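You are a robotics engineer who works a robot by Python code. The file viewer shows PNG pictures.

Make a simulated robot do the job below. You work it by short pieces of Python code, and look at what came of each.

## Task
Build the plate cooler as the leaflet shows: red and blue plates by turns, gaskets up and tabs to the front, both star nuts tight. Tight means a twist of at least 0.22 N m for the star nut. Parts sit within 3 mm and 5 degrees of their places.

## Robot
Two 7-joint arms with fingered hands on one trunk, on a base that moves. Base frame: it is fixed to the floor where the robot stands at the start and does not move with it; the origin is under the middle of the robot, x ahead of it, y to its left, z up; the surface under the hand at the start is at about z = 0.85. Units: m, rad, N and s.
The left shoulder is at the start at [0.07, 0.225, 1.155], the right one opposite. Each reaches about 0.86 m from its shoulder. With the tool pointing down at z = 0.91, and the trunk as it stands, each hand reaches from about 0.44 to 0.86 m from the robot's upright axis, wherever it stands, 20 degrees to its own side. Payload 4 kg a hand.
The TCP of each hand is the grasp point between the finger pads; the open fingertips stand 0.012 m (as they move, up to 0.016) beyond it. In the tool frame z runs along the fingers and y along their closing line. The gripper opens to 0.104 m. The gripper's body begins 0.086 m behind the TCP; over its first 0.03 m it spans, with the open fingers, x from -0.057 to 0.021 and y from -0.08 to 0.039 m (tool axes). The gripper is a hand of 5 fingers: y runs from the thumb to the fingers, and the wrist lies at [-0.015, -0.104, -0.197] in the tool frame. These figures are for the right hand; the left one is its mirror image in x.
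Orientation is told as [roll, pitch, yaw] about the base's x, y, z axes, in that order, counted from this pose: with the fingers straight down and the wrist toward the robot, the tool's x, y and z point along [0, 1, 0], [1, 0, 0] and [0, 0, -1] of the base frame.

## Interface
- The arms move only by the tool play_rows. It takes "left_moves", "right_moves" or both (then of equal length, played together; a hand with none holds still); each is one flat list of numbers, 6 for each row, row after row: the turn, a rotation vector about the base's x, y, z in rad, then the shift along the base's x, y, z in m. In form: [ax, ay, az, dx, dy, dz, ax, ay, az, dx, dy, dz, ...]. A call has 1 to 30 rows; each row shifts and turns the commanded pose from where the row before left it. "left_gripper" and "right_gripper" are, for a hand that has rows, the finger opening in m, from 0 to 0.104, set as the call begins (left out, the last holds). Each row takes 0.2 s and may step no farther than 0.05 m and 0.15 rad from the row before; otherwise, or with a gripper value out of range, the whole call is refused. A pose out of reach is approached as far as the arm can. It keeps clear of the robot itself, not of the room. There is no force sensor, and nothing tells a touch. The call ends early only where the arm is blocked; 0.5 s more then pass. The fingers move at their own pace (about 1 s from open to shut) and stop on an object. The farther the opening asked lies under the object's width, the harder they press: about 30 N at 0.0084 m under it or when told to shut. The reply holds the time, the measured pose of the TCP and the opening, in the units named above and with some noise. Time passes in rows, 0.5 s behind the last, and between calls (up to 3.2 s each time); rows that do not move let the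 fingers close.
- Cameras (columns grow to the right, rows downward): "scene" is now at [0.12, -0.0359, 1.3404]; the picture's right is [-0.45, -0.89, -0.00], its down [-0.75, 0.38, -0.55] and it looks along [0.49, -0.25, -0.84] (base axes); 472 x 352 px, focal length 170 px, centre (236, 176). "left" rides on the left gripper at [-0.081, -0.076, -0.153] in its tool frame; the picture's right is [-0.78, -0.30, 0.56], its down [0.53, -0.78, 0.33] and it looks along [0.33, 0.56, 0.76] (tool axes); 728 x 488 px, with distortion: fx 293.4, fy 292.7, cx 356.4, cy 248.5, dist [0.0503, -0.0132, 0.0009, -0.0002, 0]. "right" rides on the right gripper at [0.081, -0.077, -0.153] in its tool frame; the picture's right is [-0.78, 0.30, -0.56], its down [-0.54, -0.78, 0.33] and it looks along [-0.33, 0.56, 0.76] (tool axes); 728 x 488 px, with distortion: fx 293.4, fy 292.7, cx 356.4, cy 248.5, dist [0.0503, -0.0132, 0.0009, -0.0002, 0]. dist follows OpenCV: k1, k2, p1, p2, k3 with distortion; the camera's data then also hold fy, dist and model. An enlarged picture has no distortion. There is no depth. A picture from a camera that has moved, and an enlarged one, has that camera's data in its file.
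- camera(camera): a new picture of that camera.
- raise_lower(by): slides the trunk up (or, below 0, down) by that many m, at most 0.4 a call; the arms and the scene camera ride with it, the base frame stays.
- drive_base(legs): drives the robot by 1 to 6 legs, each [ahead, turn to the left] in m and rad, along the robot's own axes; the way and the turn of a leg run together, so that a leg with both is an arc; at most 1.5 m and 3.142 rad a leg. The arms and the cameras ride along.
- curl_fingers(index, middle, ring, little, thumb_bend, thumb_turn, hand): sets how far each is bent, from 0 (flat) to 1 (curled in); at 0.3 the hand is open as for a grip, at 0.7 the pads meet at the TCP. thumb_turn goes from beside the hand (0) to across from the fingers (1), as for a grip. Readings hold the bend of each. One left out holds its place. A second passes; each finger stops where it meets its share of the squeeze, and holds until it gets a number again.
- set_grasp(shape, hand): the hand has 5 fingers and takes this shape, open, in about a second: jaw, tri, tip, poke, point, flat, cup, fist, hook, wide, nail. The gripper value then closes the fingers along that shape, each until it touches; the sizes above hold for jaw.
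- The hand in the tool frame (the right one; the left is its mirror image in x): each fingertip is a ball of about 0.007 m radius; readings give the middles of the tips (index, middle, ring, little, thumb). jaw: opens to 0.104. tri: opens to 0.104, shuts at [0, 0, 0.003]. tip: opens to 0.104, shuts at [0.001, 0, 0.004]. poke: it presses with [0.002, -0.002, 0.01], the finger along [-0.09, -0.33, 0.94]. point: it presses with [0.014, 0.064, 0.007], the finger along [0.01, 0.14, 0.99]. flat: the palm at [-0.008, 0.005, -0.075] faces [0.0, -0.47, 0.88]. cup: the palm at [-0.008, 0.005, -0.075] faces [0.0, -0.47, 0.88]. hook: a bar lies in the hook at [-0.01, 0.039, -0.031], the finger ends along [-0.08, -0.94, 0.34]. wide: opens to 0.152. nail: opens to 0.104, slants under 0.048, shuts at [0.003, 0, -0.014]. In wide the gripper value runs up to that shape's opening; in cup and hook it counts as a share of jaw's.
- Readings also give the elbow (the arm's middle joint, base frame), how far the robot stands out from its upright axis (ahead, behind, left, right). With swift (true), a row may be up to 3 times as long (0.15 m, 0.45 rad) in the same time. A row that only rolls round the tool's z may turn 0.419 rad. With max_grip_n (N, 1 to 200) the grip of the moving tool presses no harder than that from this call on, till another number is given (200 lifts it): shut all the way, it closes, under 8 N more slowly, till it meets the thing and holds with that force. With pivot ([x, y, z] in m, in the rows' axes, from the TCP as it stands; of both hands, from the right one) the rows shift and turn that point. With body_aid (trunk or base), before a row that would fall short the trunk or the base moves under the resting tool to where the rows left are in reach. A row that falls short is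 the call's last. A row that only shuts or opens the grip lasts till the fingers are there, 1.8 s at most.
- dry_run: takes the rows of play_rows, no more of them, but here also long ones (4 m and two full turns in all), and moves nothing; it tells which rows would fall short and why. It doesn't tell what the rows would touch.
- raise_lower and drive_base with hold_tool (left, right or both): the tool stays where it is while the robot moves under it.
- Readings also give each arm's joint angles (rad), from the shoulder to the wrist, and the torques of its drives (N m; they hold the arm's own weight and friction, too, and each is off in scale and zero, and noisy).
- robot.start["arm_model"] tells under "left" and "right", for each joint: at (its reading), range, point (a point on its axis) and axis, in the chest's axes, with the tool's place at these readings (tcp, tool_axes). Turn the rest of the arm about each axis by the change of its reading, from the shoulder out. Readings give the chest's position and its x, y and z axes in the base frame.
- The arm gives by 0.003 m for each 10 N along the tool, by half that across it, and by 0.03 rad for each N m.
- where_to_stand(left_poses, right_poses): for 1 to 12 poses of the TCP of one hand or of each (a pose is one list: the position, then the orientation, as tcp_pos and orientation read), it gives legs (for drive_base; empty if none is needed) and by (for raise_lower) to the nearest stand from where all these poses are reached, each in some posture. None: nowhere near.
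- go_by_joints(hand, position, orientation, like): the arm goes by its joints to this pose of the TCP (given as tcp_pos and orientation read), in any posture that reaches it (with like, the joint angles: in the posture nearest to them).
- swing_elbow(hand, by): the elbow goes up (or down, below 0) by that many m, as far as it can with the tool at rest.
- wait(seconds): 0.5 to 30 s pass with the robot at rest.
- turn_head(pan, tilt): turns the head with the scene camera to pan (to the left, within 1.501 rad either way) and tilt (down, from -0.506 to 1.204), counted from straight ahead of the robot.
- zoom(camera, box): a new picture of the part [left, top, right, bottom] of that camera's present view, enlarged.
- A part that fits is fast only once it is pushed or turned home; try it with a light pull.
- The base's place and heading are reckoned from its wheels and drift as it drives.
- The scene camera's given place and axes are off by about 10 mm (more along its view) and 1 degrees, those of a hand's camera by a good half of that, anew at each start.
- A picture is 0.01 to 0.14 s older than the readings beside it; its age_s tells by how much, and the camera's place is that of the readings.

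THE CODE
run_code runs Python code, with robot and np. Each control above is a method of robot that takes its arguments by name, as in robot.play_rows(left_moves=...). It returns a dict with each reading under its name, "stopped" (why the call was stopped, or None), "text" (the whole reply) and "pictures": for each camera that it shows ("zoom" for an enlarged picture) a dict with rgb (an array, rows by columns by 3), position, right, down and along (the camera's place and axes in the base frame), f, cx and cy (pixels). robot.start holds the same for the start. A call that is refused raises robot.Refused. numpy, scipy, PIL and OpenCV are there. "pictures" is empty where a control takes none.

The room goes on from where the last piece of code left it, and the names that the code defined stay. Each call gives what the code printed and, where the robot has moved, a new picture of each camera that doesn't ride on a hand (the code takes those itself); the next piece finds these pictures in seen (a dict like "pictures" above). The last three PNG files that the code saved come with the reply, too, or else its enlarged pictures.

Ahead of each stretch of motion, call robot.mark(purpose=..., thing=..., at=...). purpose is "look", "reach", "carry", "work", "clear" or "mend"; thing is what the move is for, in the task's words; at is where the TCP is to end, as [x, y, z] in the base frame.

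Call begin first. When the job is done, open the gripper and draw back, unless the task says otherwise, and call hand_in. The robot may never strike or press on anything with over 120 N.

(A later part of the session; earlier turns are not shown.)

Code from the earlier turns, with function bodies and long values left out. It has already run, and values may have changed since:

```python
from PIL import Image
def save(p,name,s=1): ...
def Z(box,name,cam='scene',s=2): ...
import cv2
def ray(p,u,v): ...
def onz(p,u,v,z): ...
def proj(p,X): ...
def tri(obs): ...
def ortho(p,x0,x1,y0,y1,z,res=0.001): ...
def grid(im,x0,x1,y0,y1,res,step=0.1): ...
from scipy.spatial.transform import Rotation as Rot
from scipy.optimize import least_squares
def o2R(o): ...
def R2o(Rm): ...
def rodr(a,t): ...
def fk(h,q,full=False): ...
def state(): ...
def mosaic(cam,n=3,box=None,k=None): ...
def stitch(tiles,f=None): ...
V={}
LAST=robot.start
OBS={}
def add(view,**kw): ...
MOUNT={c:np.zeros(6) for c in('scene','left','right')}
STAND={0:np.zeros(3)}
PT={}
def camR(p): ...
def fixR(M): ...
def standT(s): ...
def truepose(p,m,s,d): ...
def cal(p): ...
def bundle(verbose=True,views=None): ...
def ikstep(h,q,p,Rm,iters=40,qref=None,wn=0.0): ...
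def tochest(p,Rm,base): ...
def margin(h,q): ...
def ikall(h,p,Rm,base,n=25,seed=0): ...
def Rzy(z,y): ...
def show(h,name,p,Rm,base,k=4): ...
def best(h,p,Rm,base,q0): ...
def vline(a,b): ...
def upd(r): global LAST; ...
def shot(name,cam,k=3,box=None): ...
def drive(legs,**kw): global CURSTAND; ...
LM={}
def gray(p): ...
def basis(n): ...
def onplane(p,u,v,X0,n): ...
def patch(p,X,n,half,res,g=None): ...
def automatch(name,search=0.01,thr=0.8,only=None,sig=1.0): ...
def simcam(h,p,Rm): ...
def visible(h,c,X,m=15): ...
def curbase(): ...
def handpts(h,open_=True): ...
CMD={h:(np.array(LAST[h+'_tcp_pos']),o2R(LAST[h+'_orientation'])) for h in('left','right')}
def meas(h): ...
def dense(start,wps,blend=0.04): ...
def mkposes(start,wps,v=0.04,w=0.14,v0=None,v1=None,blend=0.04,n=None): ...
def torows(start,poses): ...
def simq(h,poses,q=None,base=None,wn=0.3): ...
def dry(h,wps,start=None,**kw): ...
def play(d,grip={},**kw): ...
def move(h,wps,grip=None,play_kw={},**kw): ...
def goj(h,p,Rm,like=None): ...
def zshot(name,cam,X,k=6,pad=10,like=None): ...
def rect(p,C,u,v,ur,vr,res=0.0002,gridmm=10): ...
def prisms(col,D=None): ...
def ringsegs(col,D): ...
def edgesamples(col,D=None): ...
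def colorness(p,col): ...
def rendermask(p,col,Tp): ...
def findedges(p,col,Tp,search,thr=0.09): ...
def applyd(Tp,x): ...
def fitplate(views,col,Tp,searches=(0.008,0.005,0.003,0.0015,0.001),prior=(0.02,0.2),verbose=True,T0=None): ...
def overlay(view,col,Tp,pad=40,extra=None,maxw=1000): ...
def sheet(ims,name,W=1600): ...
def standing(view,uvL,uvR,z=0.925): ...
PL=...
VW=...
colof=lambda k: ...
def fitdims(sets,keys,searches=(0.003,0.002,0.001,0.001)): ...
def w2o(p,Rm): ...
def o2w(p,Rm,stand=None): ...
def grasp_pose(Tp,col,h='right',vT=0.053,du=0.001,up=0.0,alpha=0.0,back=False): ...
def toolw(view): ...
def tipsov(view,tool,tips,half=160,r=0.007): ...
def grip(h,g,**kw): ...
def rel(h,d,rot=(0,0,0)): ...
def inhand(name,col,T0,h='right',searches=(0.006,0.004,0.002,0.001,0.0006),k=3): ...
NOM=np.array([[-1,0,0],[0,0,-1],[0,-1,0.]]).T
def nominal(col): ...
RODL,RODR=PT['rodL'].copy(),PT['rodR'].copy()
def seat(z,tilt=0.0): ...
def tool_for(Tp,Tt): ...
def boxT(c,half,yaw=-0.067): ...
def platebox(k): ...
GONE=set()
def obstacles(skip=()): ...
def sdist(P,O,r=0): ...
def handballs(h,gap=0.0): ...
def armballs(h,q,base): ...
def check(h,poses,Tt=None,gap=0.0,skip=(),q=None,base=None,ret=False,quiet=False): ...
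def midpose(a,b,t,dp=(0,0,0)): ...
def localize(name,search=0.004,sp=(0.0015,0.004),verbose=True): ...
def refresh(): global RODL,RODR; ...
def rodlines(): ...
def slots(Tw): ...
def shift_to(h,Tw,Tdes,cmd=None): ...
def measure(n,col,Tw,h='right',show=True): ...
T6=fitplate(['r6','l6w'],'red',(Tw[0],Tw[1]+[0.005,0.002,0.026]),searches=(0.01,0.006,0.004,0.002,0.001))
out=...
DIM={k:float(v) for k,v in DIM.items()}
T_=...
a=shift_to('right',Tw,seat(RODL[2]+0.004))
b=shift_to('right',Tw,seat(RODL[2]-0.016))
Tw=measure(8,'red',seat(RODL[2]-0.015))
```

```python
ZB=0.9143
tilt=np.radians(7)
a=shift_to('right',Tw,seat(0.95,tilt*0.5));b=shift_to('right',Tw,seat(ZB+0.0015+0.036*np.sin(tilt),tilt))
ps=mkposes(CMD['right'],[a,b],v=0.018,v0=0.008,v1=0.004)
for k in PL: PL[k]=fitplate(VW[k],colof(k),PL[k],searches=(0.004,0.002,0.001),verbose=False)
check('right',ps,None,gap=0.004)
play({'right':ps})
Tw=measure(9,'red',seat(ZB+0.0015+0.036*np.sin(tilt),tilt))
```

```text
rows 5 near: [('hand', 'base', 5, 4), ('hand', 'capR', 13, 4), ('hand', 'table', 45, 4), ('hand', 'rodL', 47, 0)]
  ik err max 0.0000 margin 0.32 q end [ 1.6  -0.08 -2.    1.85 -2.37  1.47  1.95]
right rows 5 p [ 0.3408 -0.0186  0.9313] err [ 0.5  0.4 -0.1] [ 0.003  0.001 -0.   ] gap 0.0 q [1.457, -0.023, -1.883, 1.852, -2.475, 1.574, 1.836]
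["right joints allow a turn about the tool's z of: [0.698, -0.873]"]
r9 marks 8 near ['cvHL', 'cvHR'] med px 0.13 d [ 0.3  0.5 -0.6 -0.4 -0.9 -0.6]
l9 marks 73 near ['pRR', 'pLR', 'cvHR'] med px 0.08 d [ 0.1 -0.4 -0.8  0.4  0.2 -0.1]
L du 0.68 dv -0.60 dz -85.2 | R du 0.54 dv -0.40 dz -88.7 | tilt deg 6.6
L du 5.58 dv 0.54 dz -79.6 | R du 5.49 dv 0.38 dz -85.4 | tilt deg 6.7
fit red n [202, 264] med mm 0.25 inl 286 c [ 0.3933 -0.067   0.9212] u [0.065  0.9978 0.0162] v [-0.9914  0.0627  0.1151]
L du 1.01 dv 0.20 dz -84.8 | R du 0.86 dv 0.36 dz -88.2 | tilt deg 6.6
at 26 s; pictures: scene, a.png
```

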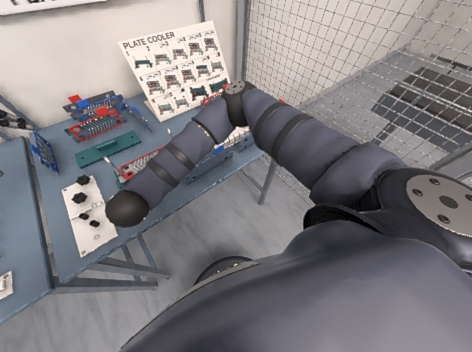

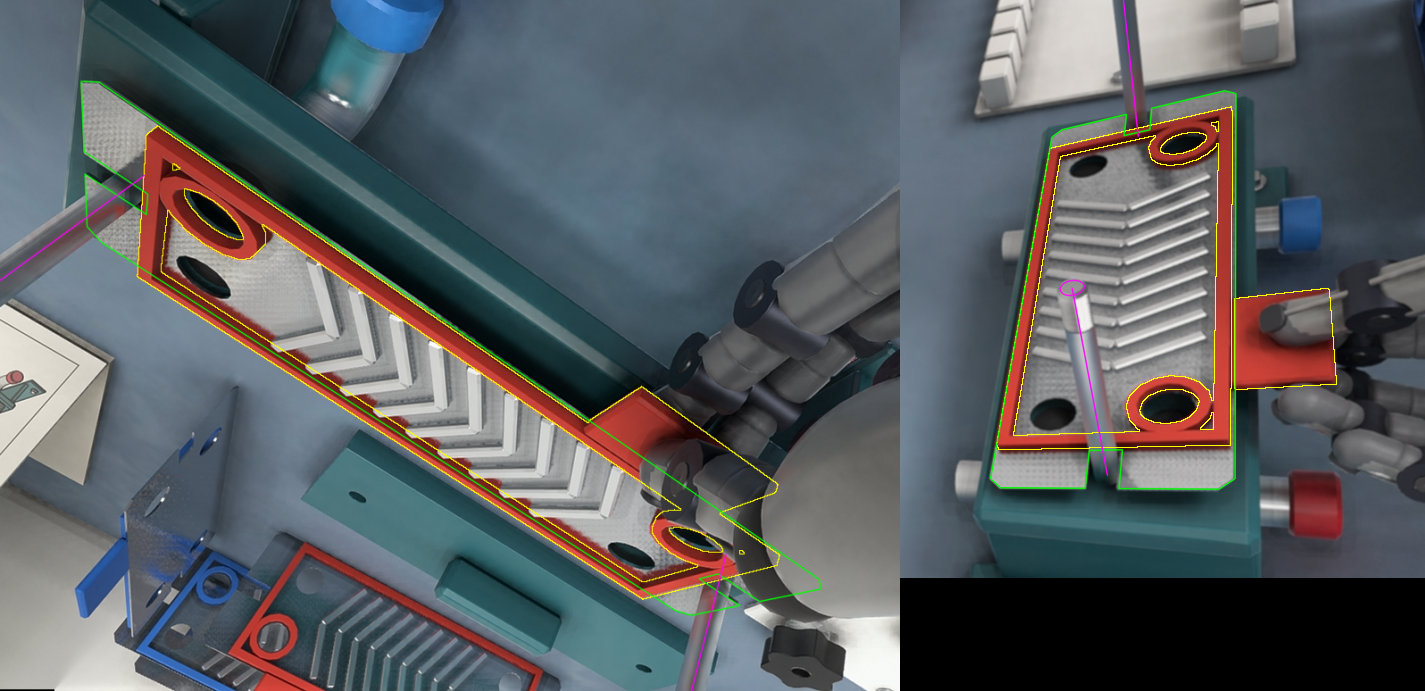

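```python
for k in('pRR','pRF','pLR','pLF'):
    LM.pop(k,None);OBS.pop(('l9',k),None)
S0=seat(0);VF=S0[0][:,1]
out=rel('right',VF*0.04+[0,0,0.003])
robot.mark(purpose='clear',thing='red plate 1',at=out[0].tolist())
grip('right',0.016)
move('right',[out],v=0.02,v0=0.006,v1=0.015)
def stackcheck(n,col,z,h='left',box=[400,60,728,360]):
    b='%s%s'%(h[0],n);shot(b,h,3,box);localize(b)
    T_=fitplate([b],col,seat(z),searches=(0.003,0.002,0.001,0.0006),prior=(0.002,0.05));slots(T_);print('z over base mm',(T_[1][2]-ZB)*1e3)
    return overlay(b,col,T_,120,maxw=800)
sheet([stackcheck(10,'red',ZB)],'a.png')
```

```text
right rows 1 p [ 0.341  -0.0181  0.9316] err [0.7 0.9 0.2] [ 0.002 -0.002 -0.002] gap 0.0169 q [1.457, -0.023, -1.885, 1.85, -2.477, 1.574, 1.836]
["right joints allow a turn about the tool's z of: [0.698, -0.873]"]
tips [[0.006, 0.0155, 0.0044], [-0.011, 0.0148, 0.0043], [-0.0266, 0.0157, 0.0], [-0.0424, 0.0169, -0.0122], [0.0001, -0.0145, 0.0027]] bend [0.63, 0.64, 0.64, 0.64, 0.63, 1.0]
right rows 3 p [ 0.302  -0.0159  0.9355] err [1.6 0.5 1.1] [ 0.003 -0.003  0.001] gap 0.0173 q [1.433, -0.03, -1.871, 1.97, -2.489, 1.691, 1.901]
["right joints allow a turn about the tool's z of: [0.698, -0.873]"]
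l10 marks 16 near [] med px 0.06 d [ 0.2 -0.2  0.   1.   0.2 -0.1]
fit red n [303] med mm 0.22 inl 241 c [ 0.3935 -0.0646  0.9166] u [0.0707 0.9975 0.0078] v [-0.9975  0.0706  0.0022]
L du 3.42 dv -0.39 dz -90.2 | R du 3.26 dv 0.83 dz -92.0 | tilt deg 0.1
z over base mm 2.2820461517287782
at 28 s; pictures: scene, a.png
```

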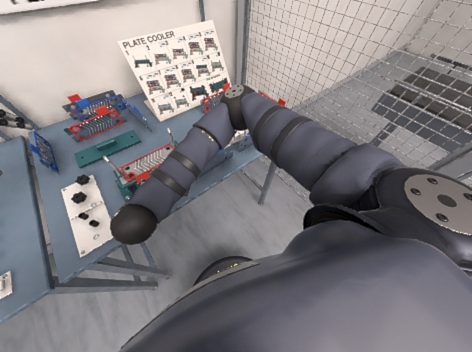

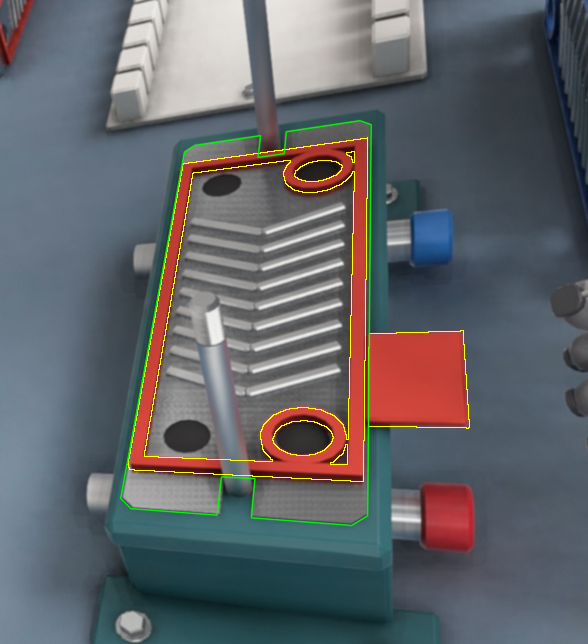

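```python
for k in PL:print(k,PL[k][1],PL[k][0][:,0],PL[k][0][:,1])
g=w2o(*grasp_pose(PL['Ba'],'blue',up=0.04));print(g[0],R2o(g[1]))
c=CMD['right']
w1=midpose(c,g,0.1);w1=(c[0]+[-0.005,-0.005,0.07],w1[1])
w2=midpose(c,g,0.6);w2=(np.array([0.275,-0.2,1.06]),w2[1])
w3=(g[0]+[0,0,0.03],g[1])
wps=[w1,w2,w3,g];ps=mkposes(c,wps,blend=0.1,v=0.045,w=0.14)
qe=check('right',ps,None,gap=0.034);dry('right',wps,blend=0.1)
```

```text
Ra [ 0.3961 -0.339   0.8917] [-0.998   0.0634 -0.0033] [-0.0028  0.0074  1.    ]
Rb [ 0.3856 -0.5004  0.8916] [-0.9981  0.0619 -0.0035] [-0.0033  0.0037  1.    ]
Rc [ 0.345  -0.6465  0.8856] [-0.998   0.0634 -0.0066] [-0.0066 -0.0006  1.    ]
Rd [ 0.5548 -0.4952  0.8856] [-0.0644 -0.9979 -0.0014] [ 0.0003 -0.0014  1.    ]
Re [0.7421 0.0033 0.8855] [-0.0101 -0.9999 -0.0006] [ 0.0034 -0.0007  1.    ]
Bd [ 0.8409 -0.0458  0.8857] [-0.0635 -0.998  -0.003 ] [ 0.0045 -0.0033  1.    ]
Be [0.7206 0.1988 0.8856] [ 0.9987 -0.0499 -0.0065] [ 0.0064 -0.0009  1.    ]
Ba [ 0.2706 -0.221   0.8863] [0.0507 0.9987 0.003 ] [ 0.0091 -0.0035  1.    ]
Bb [ 0.2569 -0.4615  0.8859] [0.0695 0.9975 0.0136] [ 0.0039 -0.0139  0.9999]
Bc [ 0.6987 -0.1433  0.8859] [0.9976 0.0696 0.0026] [-0.0024 -0.0028  1.    ]
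[ 0.2716 -0.2653  0.9792] [-0.003  -0.0093  3.0907]
rows 13 near: [('hand', 'Bat', 27, 12), ('hand', 'capR', 45, 0), ('hand', 'Ba', 49, 12)]
  ik err max 0.0000 margin 0.15 q end [ 1.79  0.43 -2.    1.35 -0.91  1.83  0.64]
every row is in reach
right fingertips at the last pose, as now bent (base frame): [[0.256, -0.271, 0.975], [0.256, -0.253, 0.975], [0.257, -0.238, 0.979], [0.256, -0.221, 0.992], [0.288, -0.266, 0.976]]
at 28 s; pictures: scene
```

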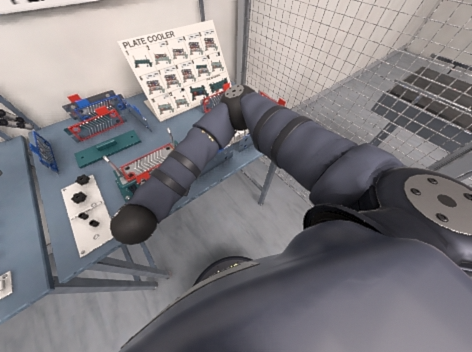

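```python
def upright(Tp):
    u=Tp[0][:,0].copy();u[2]=0;u/=np.linalg.norm(u);v=np.array([0,0,1.]);return np.stack([u,v,np.cross(u,v)],1),Tp[1]
robot.mark(purpose='reach',thing='blue plate 1',at=(g[0]-[0,0,0.04]).tolist())
play({'right':ps},{'right':0.034})
def aim(n,k,h='right',**kw):
    col=colof(k);a='%s%s'%(h[0],n)
    shot(a,h,3,[0,100,500,488] if h=='right' else [228,100,728,488])
    T_=fitplate([a],col,PL[k],searches=(0.006,0.004,0.002,0.001,0.0006),prior=(0.003,0.02))
    tl=toolw(a);gp=grasp_pose(upright(T_),col,h,**kw);d=gp[0]-tl[0]
    print('map diff',(T_[1]-PL[k][1])*1e3,'to go (tool)',tl[1].T@d*1e3,'rot',np.degrees(Rot.from_matrix(gp[1]@tl[1].T).as_rotvec()),'tool-cmd',(tl[0]-o2w(*CMD[h])[0])*1e3)
    sheet([overlay(a,col,T_,150,maxw=900)],'a.png')
    p,Rm=o2w(*CMD[h]);return w2o(p+d,gp[1])
g=aim(11,'Ba')
```

```text
right rows 13 p [ 0.2723 -0.2655  0.9808] err [ 0.7 -0.2  1.6] [ 0.001  0.002 -0.002] gap 0.0342 q [1.763, 0.438, -1.939, 1.346, -0.934, 1.864, 0.656]
["right joints allow a turn about the tool's z of: [2.269, -3.665]"]
fit blue n [124] med mm 0.09 inl 110 c [ 0.2678 -0.2221  0.8843] u [ 0.0346  0.999  -0.028 ] v [0.0001 0.028  0.9996]
map diff [-2.8438 -1.0534 -1.9704] to go (tool) [ 2.1039  2.2833 42.7695] rot [-0.3239 -0.703   0.9101] tool-cmd [-0.0697  1.0108  0.9323]
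at 31 s; pictures: scene, a.png
```

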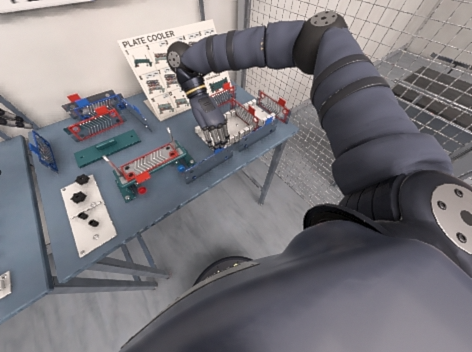

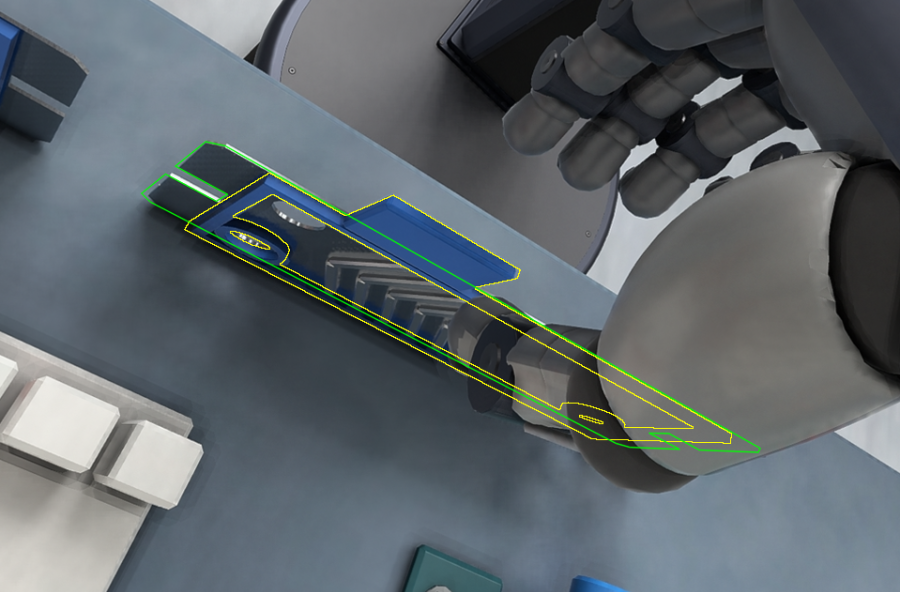

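```python
ZS=0.8856
def aim(n,k,h='right',new=True,**kw):
    col=colof(k);a='%s%s'%(h[0],n)
    if new:shot(a,h,3,[0,100,500,488] if h=='right' else [228,100,728,488])
    T0=upright(PL[k]);T0=(T0[0],np.array([T0[1][0],T0[1][1],T0[1][2] if k in('Ra','Rb') else ZS]))
    T_=fitplate([a],col,T0,searches=(0.006,0.004,0.002,0.001,0.0006),prior=(np.array([0.005,0.005,0.0003]),np.array([0.0004,0.0004,0.002])))
    tl=toolw(a);gp=grasp_pose(upright(T_),col,h,**kw);d=gp[0]-tl[0]
    print('map diff',(T_[1]-PL[k][1])*1e3,'to go (tool)',tl[1].T@d*1e3,'rot',np.degrees(Rot.from_matrix(gp[1]@tl[1].T).as_rotvec()),'tool-cmd',(tl[0]-o2w(*CMD[h])[0])*1e3)
    sheet([overlay(a,col,T_,150,maxw=900)],'a.png')
    p,Rm=o2w(*CMD[h]);return w2o(p+d,gp[1])
g=aim(11,'Ba',new=False)
```

```text
fit blue n [116] med mm 0.05 inl 105 c [ 0.2691 -0.2225  0.8883] u [ 0.045   0.999  -0.0003] v [0.0037 0.0001 1.    ]
map diff [-1.5181 -1.4914  1.9638] to go (tool) [ 2.4799  1.443  38.8224] rot [-0.3276 -0.7013  0.3152] tool-cmd [-0.0697  1.0108  0.9323]
at 31 s; pictures: a.png
```

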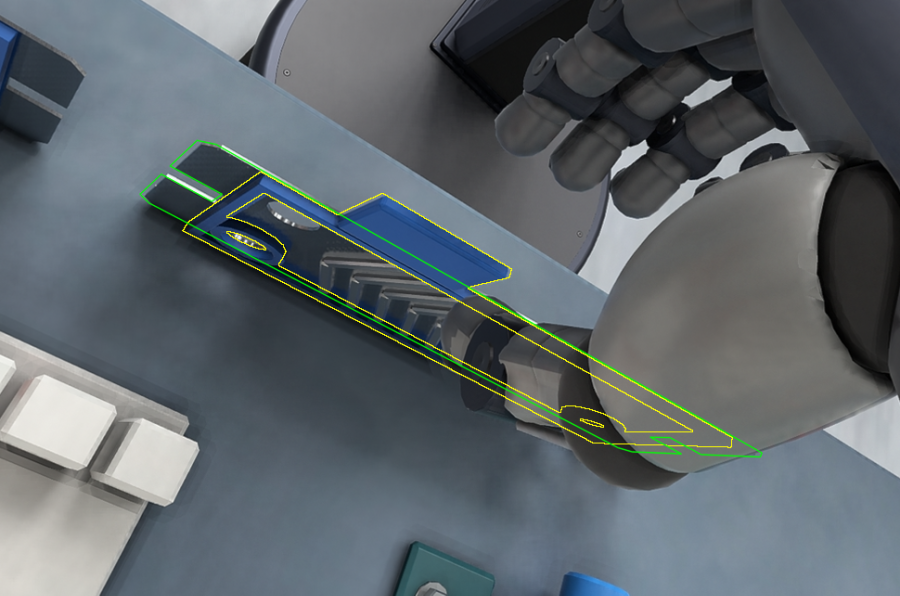

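```python
def fitplate(views,col,Tp,searches=(0.008,0.005,0.003,0.0015,0.001),prior=(0.02,0.2),verbose=True,T0=None):
    for v in views:colorness(V[v],col)
    ps=[cal(V[v]) for v in views];P,_=edgesamples(col);T0=T0 or Tp
    def rho(z):
        r=np.array([np.log1p(z),1/(1+z),-1/(1+z)**2]);r[0,-6:]=z[-6:];r[1,-6:]=1;r[2,-6:]=0;return r
    for s in searches:
        E=[findedges(p,col,Tp,s) for p in ps]
        def res(x):
            Rm,t=applyd(Tp,x);r=[((proj(p,P[i]@Rm.T+t)-q)*n).sum(1)*np.linalg.norm(t-p['position'])/p['f']/max(0.00015,s/8) for p,(i,q,n) in zip(ps,E) if len(i)]
            return np.concatenate(r+[(t-T0[1])/prior[0],Rot.from_matrix(Rm@T0[0].T).as_rotvec()/prior[1]])
        o=least_squares(res,np.zeros(6),loss=rho,x_scale=[1e-3]*3+[1e-2]*3);Tp=applyd(Tp,o.x)
    r=o.fun[:-6]*max(0.00015,s/8)*1e3
    if verbose:print('fit',col,'n',[len(e[0]) for e in E],'med mm %.2f'%np.median(np.abs(r)),'inl',int((np.abs(r)<0.4).sum()),'c',Tp[1],'u',Tp[0][:,0],'v',Tp[0][:,1])
    return Tp
g=aim(11,'Ba',new=False)
move('right',[(g[0]+[0,0,0.02],g[1]),g],v=0.02,blend=0.01)
grip('right',0.0)
GONE.add('Ba')
robot.mark(purpose='carry',thing='blue plate 1',at=[0.337,-0.108,0.93])
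move('right',[rel('right',[0,0,0.04])],v=0.025,v0=0.008,v1=0.02)
print(LAST['right_fingertips'])
Tt,Tw=inhand('r12','blue',nominal('blue'),searches=(0.012,0.008,0.004,0.002,0.001,0.0006))
sheet([overlay('r12','blue',Tw,120,maxw=1000)],'a.png')
```

```text
fit blue n [112] med mm 0.09 inl 97 c [ 0.2685 -0.2221  0.8861] u [ 0.0464  0.9989 -0.0002] v [0.0001 0.0002 1.    ]
map diff [-2.1411 -1.0648 -0.2032] to go (tool) [ 2.0997  2.1236 41.0001] rot [-0.3281 -0.701   0.2318] tool-cmd [-0.0697  1.0108  0.9323]
right rows 3 p [ 0.2699 -0.2682  0.9377] err [ 1.  -1.1 -0.5] [ 0.     0.005 -0.006] gap 0.0342 q [1.695, 0.44, -1.962, 1.349, -0.99, 1.796, 0.642]
["right joints allow a turn about the tool's z of: [2.269, -3.665]"]
right rows 1 p [ 0.2698 -0.2683  0.9374] err [ 0.9 -1.2 -0.8] [ 0.     0.005 -0.006] gap 0.0 q [1.695, 0.44, -1.962, 1.349, -0.991, 1.794, 0.642]
["right joints allow a turn about the tool's z of: [2.269, -3.665]"]
tips [[0.0061, 0.0039, 0.0053], [-0.0108, 0.0074, 0.0035], [-0.0281, 0.0, 0.0], [-0.0421, 0.0009, -0.0118], [0.0003, -0.0074, 0.0014]] bend [0.68, 0.7, 0.72, 0.72, 0.7, 1.0]
right rows 3 p [ 0.2696 -0.2681  0.9765] err [ 0.7 -1.  -1.7] [ 0.     0.003 -0.006] gap 0.0 q [1.756, 0.452, -1.943, 1.368, -0.951, 1.847, 0.665]
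["right joints allow a turn about the tool's z of: [2.269, -3.665]"]
[[0.0067, 0.0035, 0.0043], [-0.0098, 0.0071, 0.0037], [-0.0281, 0.0, 0.0], [-0.0421, 0.0009, -0.0118], [0.0003, -0.0074, 0.0014]]
fit blue n [159] med mm 0.06 inl 142 c [ 0.2716 -0.2238  0.9251] u [-0.0632  0.996  -0.0631] v [-0.1302  0.0545  0.99  ]
TCP in plate [-45.1535  49.5103   0.7301] rot [ 7.77  3.14 -6.88]
at 35 s; pictures: scene, a.png
```

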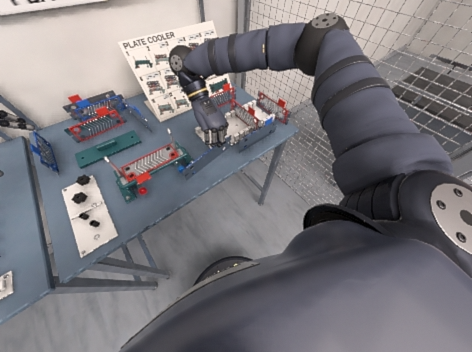

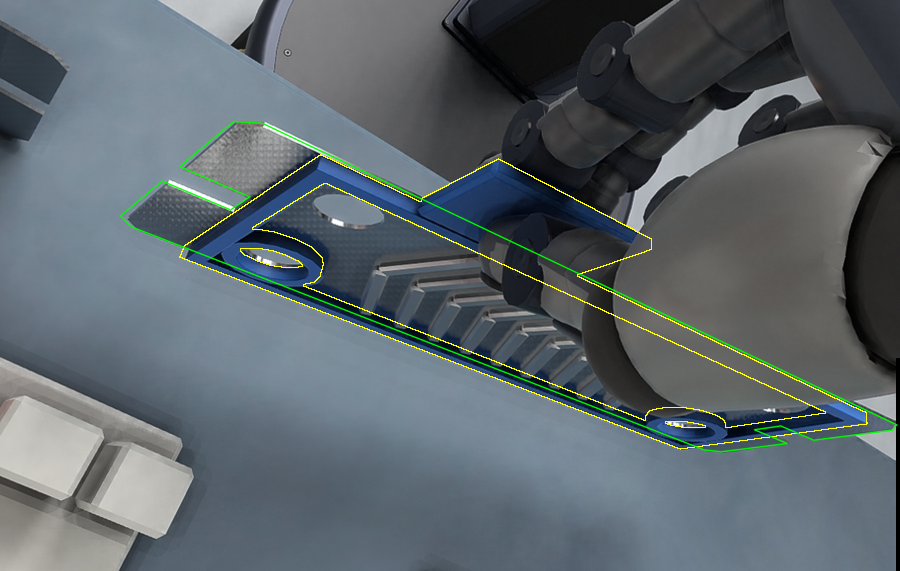

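```python
def droop(Tt,col,h='right'):
    sg=(1 if col=='red' else -1)
    dR=Rot.from_rotvec(np.radians([-2.2,0.6*sg,3.4*sg])).as_matrix();return dR@Tt[0],dR@Tt[1]
def plancarry(h,Tt,col,z=0.028,dp=(-0.02,-0.03,0.07),first=None):
    Td=droop(Tt,col);tgt=w2o(*tool_for(seat(RODL[2]+z),Td));c=CMD[h]
    wps=([first] if first else [])+[midpose(c,tgt,0.55,dp),(tgt[0]+[0,0,0.02],tgt[1]),tgt]
    ps=mkposes(c,wps,blend=0.1,w=0.125,v=0.04);check(h,ps,Tt);print(robot.dry_run(**{h+'_moves':torows(c,ps[:30]).ravel().tolist()})['text'].split('\n')[0]);return ps,Td
ps,Td=plancarry('right',Tt,'blue',dp=(-0.02,-0.02,0.08))
```

```text
rows 14 near: [('plate', 'capB', 20, 0), ('plate', 'rodR', 24, 13), ('plate', 'rack', 35, 0), ('plate', 'rodL', 35, 13), ('plate', 'base', 38, 2), ('plate', 'Bb', 39, 0), ('plate', 'table', 42, 0)]
  ik err max 0.0000 margin 0.23 q end [ 1.65  0.45 -1.78  2.22 -2.48  1.31  1.83]
every row is in reach
at 35 s; pictures: scene
```

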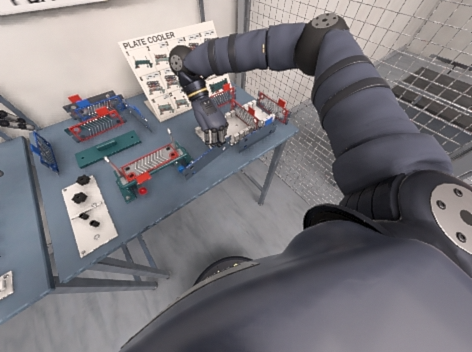

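```python
play({'right':ps})
def measure(n,col,Tw,h='right',show=True,searches=(0.004,0.002,0.001,0.0006)):
    a,b=('r%s'%n,'l%s'%n)
    shot(a,'right',3,[0,60,480,400] if h=='right' else [0,0,488,400]);shot(b,'left',3,[280,20,728,360] if h=='right' else [248,60,728,400])
    localize(a);localize(b)
    if searches[0]>0.005:
        Tw=fitplate([a if h=='right' else b],col,Tw,searches=searches,verbose=False)
    T_=fitplate([a,b],col,Tw,searches=(0.004,0.002,0.001,0.0006))
    for vs in([a],[b]):
        print(' ',vs,end='');slots(fitplate(vs,col,T_,searches=(0.001,0.0006),verbose=False))
    slots(T_)
    tl=toolw(a if h=='right' else b);Tt=(tl[1].T@T_[0],tl[1].T@(T_[1]-tl[0]))
    print('TCP in plate',-Tt[0].T@Tt[1]*1e3,'rot',np.round(np.degrees(Rot.from_matrix(Tt[0]@NOM.T).as_rotvec()),2))
    if show:sheet([overlay(a,col,T_,90,rodlines(),maxw=800),overlay(b,col,T_,90,rodlines(),maxw=600)],'a.png',1700)
    return T_
Tw=measure(13,'blue',seat(RODL[2]+0.028),searches=(0.012,0.008,0.004,0.002))
```

```text
right rows 14 p [ 0.3427 -0.1088  1.0352] err [ 1.1  1.  -1. ] [ 0.003  0.001 -0.002] gap 0.0 q [1.847, 0.396, -1.967, 2.225, -2.449, 1.189, 1.995]
["right joints allow a turn about the tool's z of: [2.967, -1.396]"]
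r13 marks 26 near ['cvHR'] med px 0.17 d [-0.3 -0.7  0.1  4.1  1.6  1.5]
l13 marks 71 near ['cvHR'] med px 0.06 d [-0.3 -0.3 -0.3  0.7  0.5  0.1]
fit blue n [155, 217] med mm 0.14 inl 267 c [ 0.3965 -0.0685  1.0335] u [0.066  0.9929 0.0985] v [-0.997   0.0615  0.0474]
  ['r13']L du -1.40 dv -2.13 dz 35.6 | R du -0.68 dv -1.60 dz 16.8 | tilt deg 2.9
  ['l13']L du 1.76 dv -3.00 dz 36.9 | R du 2.55 dv -2.76 dz 17.6 | tilt deg 3.0
L du -0.73 dv -3.20 dz 35.2 | R du 0.01 dv -2.81 dz 16.3 | tilt deg 2.7
TCP in plate [-43.8463  52.5913   1.9139] rot [ 3.48  2.19 -4.72]
at 39 s; pictures: scene, a.png
```

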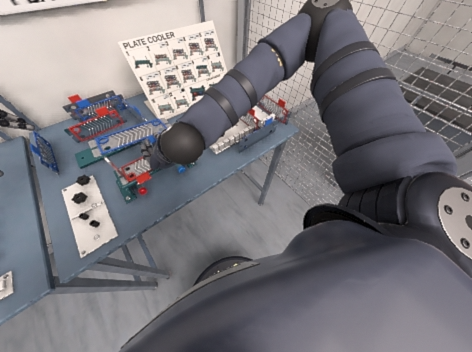

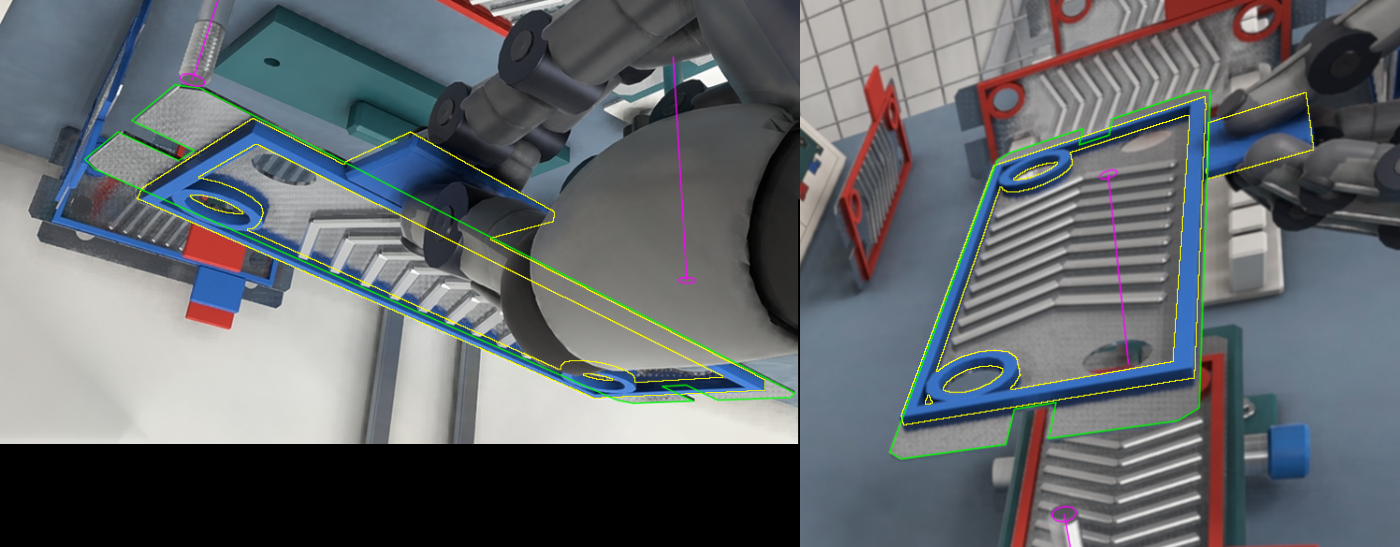

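```python
move('right',[shift_to('right',Tw,seat(RODL[2]+0.006))],v=0.02,w=0.06)
Tw=measure(14,'blue',seat(RODL[2]+0.006))
```

```text
right rows 3 p [ 0.3387 -0.1096  1.017 ] err [ 0.2 -0.8 -1.2] [-0.002  0.002  0.005] gap 0.0 q [1.827, 0.323, -2.032, 2.224, -2.525, 1.283, 2.018]
["right joints allow a turn about the tool's z of: [0.698, -1.396]"]
r14 marks 30 near ['cvHR'] med px 0.14 d [-0.3  0.2 -0.6 -0.2 -1.5 -1.2]
l14 marks 71 near ['cvHR'] med px 0.06 d [-0.2 -0.3 -0.4  0.6  0.5  0.1]
fit blue n [117, 253] med mm 0.15 inl 318 c [ 0.3921 -0.0659  1.0127] u [ 0.0464  0.9985 -0.029 ] v [-0.9986  0.047   0.0224]
  ['r14']L du 0.01 dv 2.96 dz 3.0 | R du -0.07 dv 3.02 dz 8.8 | tilt deg 1.5
  ['l14']L du 3.28 dv 3.27 dz 3.7 | R du 3.19 dv -0.02 dz 8.0 | tilt deg 1.9
L du 2.01 dv 3.23 dz 2.5 | R du 1.95 dv -0.13 dz 7.6 | tilt deg 1.3
TCP in plate [-44.9087  52.1968   1.4536] rot [ 1.9   1.33 -6.19]
at 40 s; pictures: scene, a.png
```

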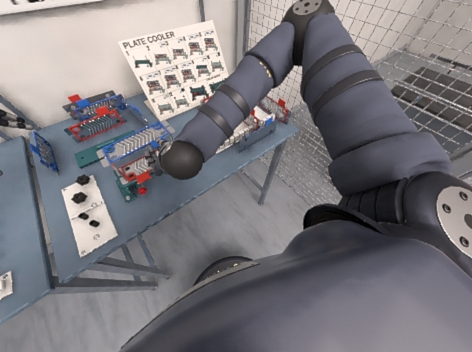

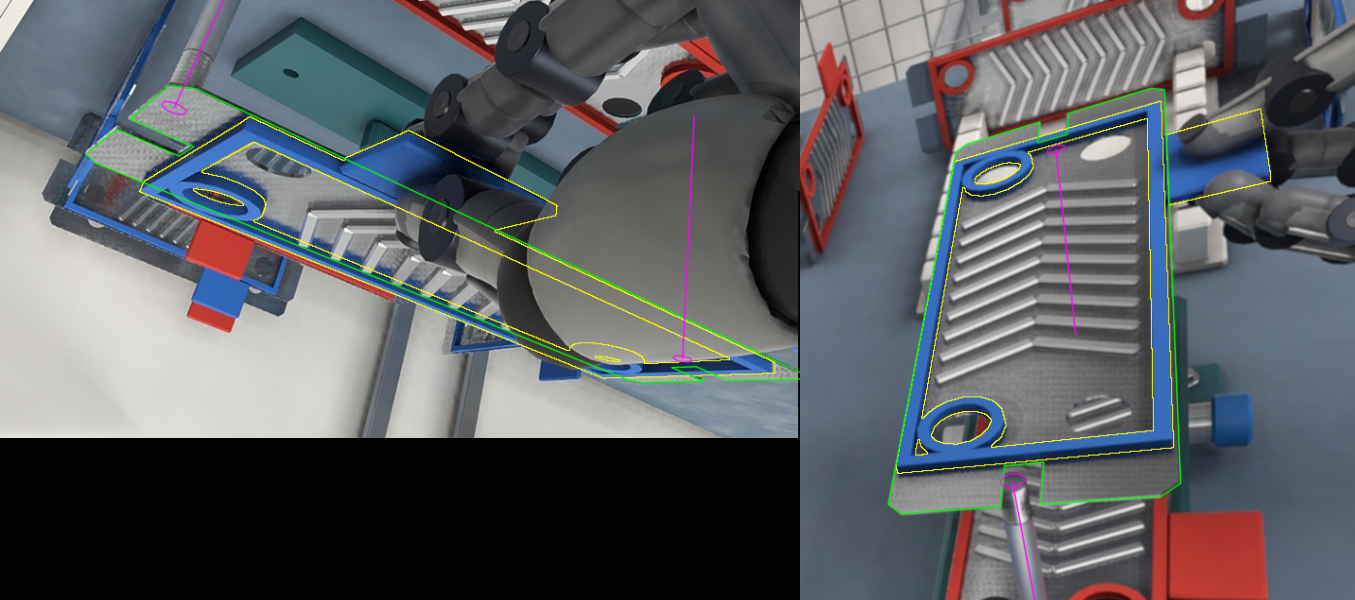

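```python
def rodrect(view,r_,zr=(-0.04,0.006),res=0.0001,half=0.009):
    p=cal(V[view]);d=p['position']-r_;d[2]=0;d/=np.linalg.norm(d);a=np.cross([0,0,1.],d)
    return rect(p,r_,a,np.array([0,0,1.]),(-half,half),zr,res,gridmm=4)
sheet([rodrect(v,RODR) for v in('r6','r7','r8','r13','r14','l2','l10','l1')]+[rodrect(v,RODL) for v in('l2','l7','l13','l14','s0','s1')],'a.png',1500)
```

```text
at 40 s; pictures: a.png
```

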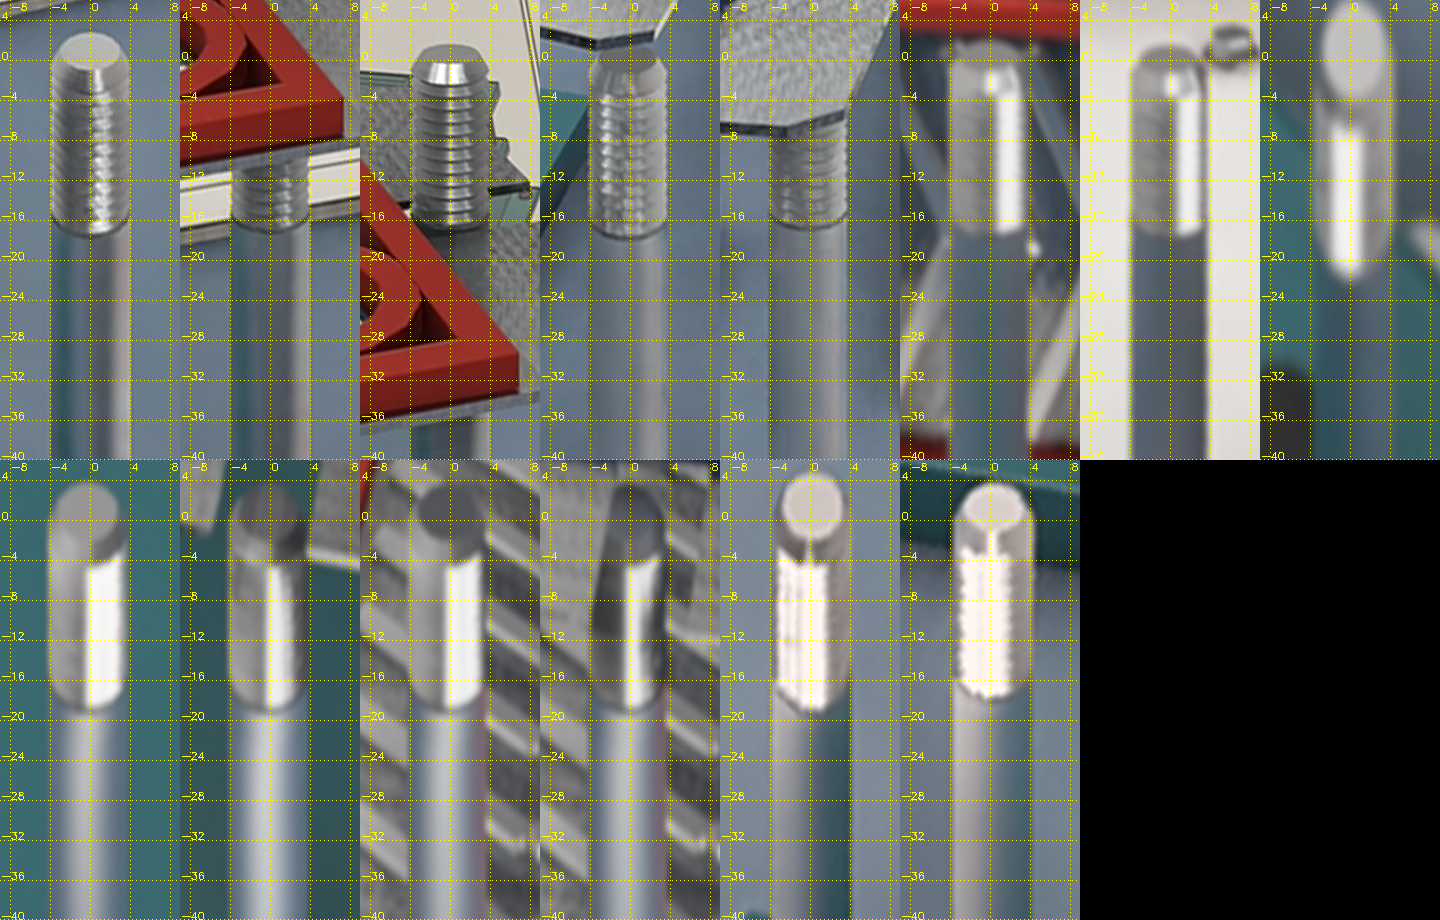

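```python
_findedges0=findedges
def findedges(p,col,Tp,search,thr=0.09):
    idx,q,n=_findedges0(p,col,Tp,search,thr)
    if len(idx)==0 or search>0.0025:return idx,q,n
    ss=np.arange(-4,4.01,0.25);tv=np.c_[n[:,1],-n[:,0]];pr=0
    for o in(-2,-1,0,1,2):
        Q=(q[:,None]+ss[None,:,None]*n[:,None]+o*tv[:,None]).astype(np.float32)
        pr=pr+cv2.remap(p['rgb'],Q[...,0],Q[...,1],cv2.INTER_LINEAR,borderMode=cv2.BORDER_REPLICATE).astype(float)/5
    ci=pr[:,2:7].mean(1);co=pr[:,-7:-2].mean(1);d=ci-co
    # chroma part only, so that bright or dark rims beside the gasket count little
    dc=d-0.8*d.mean(1,keepdims=True);den=(d*dc).sum(1)
    a=((pr-co[:,None])*dc[:,None]).sum(2)/(den[:,None]+1e-9)
    off=np.clip(a[:,4:-4],0,1).mean(1)*6.25-3.125
    ok=(den>250)&(np.abs(off)<2)
    return idx[ok],(q+off[:,None]*n)[ok],n[ok]
def compare(a,b,col,T0):
    T_=fitplate([a,b],col,T0,searches=(0.004,0.002,0.001,0.0006))
    for vs in([a],[b]):
        print(' ',vs,end='');slots(fitplate(vs,col,T_,searches=(0.001,0.0006),verbose=False))
    slots(T_);return T_
T7=compare('r7','l7','red',seat(RODL[2]+0.008));T8=compare('r8','l8','red',seat(RODL[2]-0.017))
T13=fitplate(['r13'],'blue',seat(RODL[2]+0.028),searches=(0.012,0.008,0.004,0.002));T13=compare('r13','l13','blue',T13);T14=compare('r14','l14','blue',Tw)
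sheet([overlay('r14','blue',T14,60,maxw=1400),overlay('l14','blue',T14,60,maxw=900)],'a.png',2000)
```

```text
fit red n [196, 264] med mm 0.10 inl 429 c [ 0.3929 -0.068   1.0163] u [ 0.059   0.9982 -0.0043] v [-0.9981  0.0589 -0.0153]
  ['r7']L du -0.06 dv 0.51 dz 8.1 | R du -0.22 dv 0.10 dz 8.9 | tilt deg -0.9
  ['l7']L du 0.84 dv 1.16 dz 9.0 | R du 0.67 dv 0.16 dz 9.0 | tilt deg -0.6
L du -0.05 dv 1.11 dz 8.4 | R du -0.22 dv 0.13 dz 8.8 | tilt deg -0.9
fit red n [202, 269] med mm 0.09 inl 420 c [ 0.3942 -0.0678  0.9906] u [ 0.0652  0.9979 -0.0045] v [-0.9979  0.0652 -0.0023]
  ['r8']L du 0.48 dv -1.27 dz -17.6 | R du 0.32 dv 0.12 dz -16.5 | tilt deg -0.1
  ['l8']L du 1.75 dv -0.63 dz -16.0 | R du 1.58 dv -0.46 dz -16.2 | tilt deg 0.2
L du 0.29 dv -0.72 dz -17.3 | R du 0.12 dv -0.53 dz -16.8 | tilt deg -0.1
fit blue n [168] med mm 0.11 inl 139 c [ 0.3942 -0.0696  1.0345] u [0.0804 0.9924 0.0927] v [-0.9956  0.0753  0.0566]
fit blue n [164, 217] med mm 0.13 inl 286 c [ 0.3965 -0.0682  1.0336] u [0.0675 0.9929 0.098 ] v [-0.9968  0.063   0.0487]
  ['r13']L du -1.91 dv -2.23 dz 35.7 | R du -1.24 dv 0.89 dz 17.9 | tilt deg 3.3
  ['l13']L du 1.52 dv -3.01 dz 36.8 | R du 2.29 dv -2.71 dz 17.6 | tilt deg 3.0
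L du -0.42 dv -3.33 dz 35.3 | R du 0.31 dv -2.65 dz 16.5 | tilt deg 2.8
fit blue n [115, 245] med mm 0.07 inl 329 c [ 0.3922 -0.0659  1.0127] u [ 0.0466  0.9985 -0.0285] v [-0.9986  0.0472  0.0222]
  ['r14']L du -0.49 dv 3.87 dz 3.2 | R du -0.56 dv 3.93 dz 9.1 | tilt deg 1.6
  ['l14']L du 2.64 dv 3.19 dz 3.2 | R du 2.56 dv -0.12 dz 7.8 | tilt deg 1.6
L du 1.97 dv 3.13 dz 2.6 | R du 1.91 dv -0.18 dz 7.5 | tilt deg 1.3
at 40 s; pictures: a.png
```

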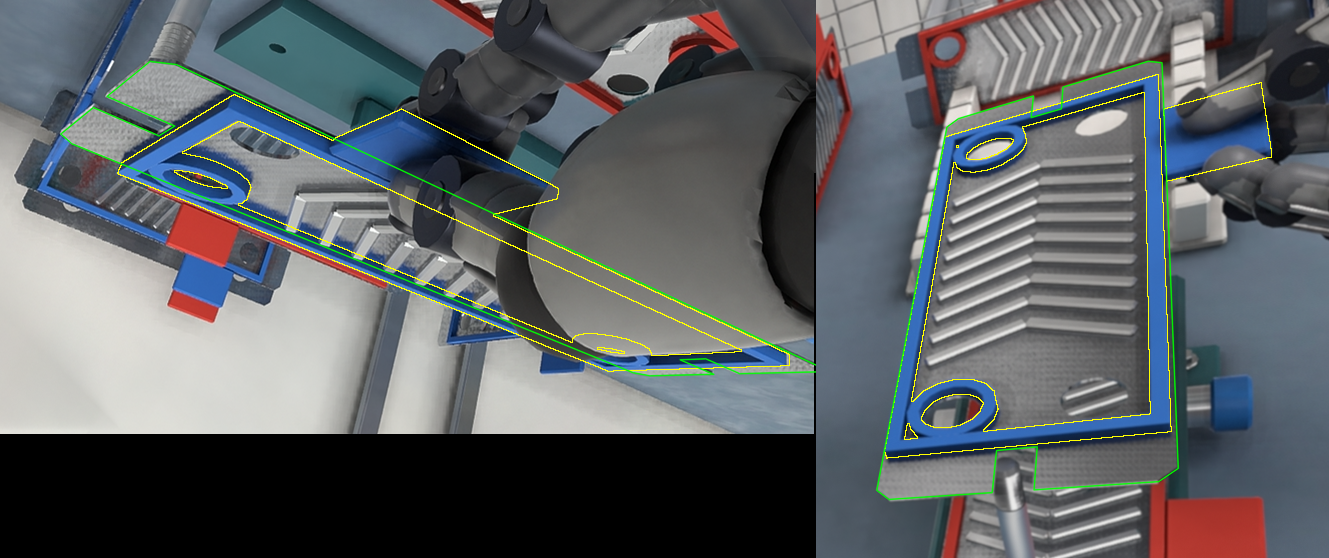

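```python
Tw=T14
move('right',[shift_to('right',Tw,seat(RODL[2]+0.004))],v=0.01,w=0.05)
Tw=measure(15,'blue',seat(RODL[2]+0.004))
```

```text
right rows 2 p [ 0.3391 -0.1101  1.0153] err [ 0.1 -0.1  0.8] [-0.     0.002  0.002] gap 0.0 q [1.801, 0.326, -2.033, 2.224, -2.578, 1.299, 2.058]
["right joints allow a turn about the tool's z of: [0.524, -1.396]"]
r15 marks 33 near ['cvHL', 'cvHR'] med px 0.13 d [ 0.5  0.1 -0.4  1.6 -1.   1.9]
l15 marks 71 near ['cvHR'] med px 0.06 d [-0.2 -0.5 -0.3  0.6  0.6  0.2]
fit blue n [138, 244] med mm 0.09 inl 341 c [ 0.3936 -0.0681  1.014 ] u [0.0537 0.9966 0.0618] v [-0.9981  0.0518  0.032 ]
  ['r15']L du -2.54 dv 2.34 dz 12.8 | R du -2.41 dv 3.03 dz 1.8 | tilt deg 2.2
  ['l15']L du 0.71 dv 0.98 dz 13.2 | R du 0.94 dv -0.95 dz 0.7 | tilt deg 2.0
L du -0.27 dv 0.90 dz 12.3 | R du -0.08 dv -1.05 dz 0.3 | tilt deg 1.8
TCP in plate [-44.6126  52.3756   1.1485] rot [ 0.04  0.71 -2.65]
at 41 s; pictures: scene, a.png
```

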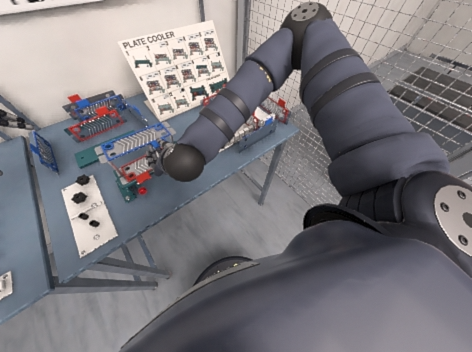

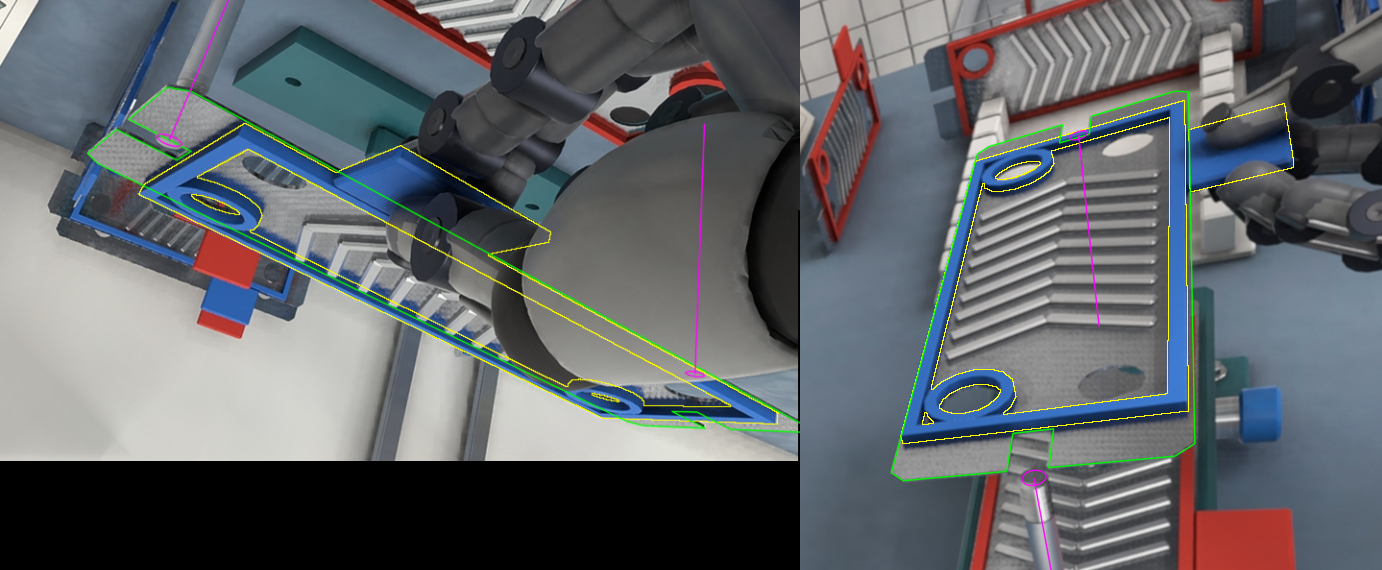

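```python
print(LAST['right_fingertips'],LAST['right_bend'])
def rolled(Tp,a): return Rot.from_rotvec(Tp[0][:,1]*a).as_matrix()@Tp[0],Tp[1]
a=shift_to('right',Tw,rolled(seat(RODL[2]+0.004,0.02),-0.04));b=shift_to('right',Tw,rolled(seat(RODL[2]-0.02,0.02),-0.03))
print(rolled(seat(1),-0.04)[0][:,0])
move('right',[a,b],v=0.007,v0=0.004,v1=0.007,blend=0.002)
print(LAST['right_fingertips'],LAST['right_bend'])
Tw=measure(16,'blue',seat(RODL[2]-0.02),searches=(0.012,0.008,0.004,0.002))
```

```text
[[0.0069, 0.0036, 0.0048], [-0.0078, 0.0053, 0.0032], [-0.0278, -0.0013, -0.0006], [-0.0421, 0.0009, -0.0118], [0.0024, -0.0086, 0.003]] [0.68, 0.71, 0.72, 0.72, 0.7, 1.0]
[0.0642 0.9971 0.04  ]
right rows 4 p [ 0.3384 -0.1093  0.9884] err [-0.1 -0.1 -0.3] [ 0.008  0.003 -0.   ] gap 0.0 q [1.751, 0.281, -2.086, 2.196, -2.646, 1.337, 2.101]
["right joints allow a turn about the tool's z of: [0.349, -1.396]"]
[[0.0069, 0.0036, 0.0048], [-0.0068, 0.0045, 0.0024], [-0.0278, -0.0013, -0.0006], [-0.0421, 0.0009, -0.0118], [0.0024, -0.0086, 0.003]] [0.68, 0.71, 0.72, 0.72, 0.7, 1.0]
r16 marks 27 near ['cvHR'] med px 0.11 d [-0.3  0.2 -1.2  1.6 -2.2 -1.1]
l16 marks 71 near ['cvHR'] med px 0.06 d [-0.2 -0.2 -0.3  0.7  0.7  0.1]
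fit blue n [137, 246] med mm 0.11 inl 335 c [ 0.3928 -0.0674  0.9875] u [0.0644 0.9964 0.0546] v [-0.9977  0.0631  0.0243]
  ['r16']L du -0.26 dv 0.85 dz -14.9 | R du -0.18 dv 2.51 dz -24.9 | tilt deg 1.6
  ['l16']L du 1.59 dv 0.84 dz -13.7 | R du 1.75 dv 0.87 dz -25.1 | tilt deg 1.6
L du 0.43 dv 0.74 dz -14.9 | R du 0.54 dv 0.79 dz -25.5 | tilt deg 1.4
TCP in plate [-43.9992  52.1754   0.9241] rot [-0.15  0.45 -1.69]
at 42 s; pictures: scene, a.png
```

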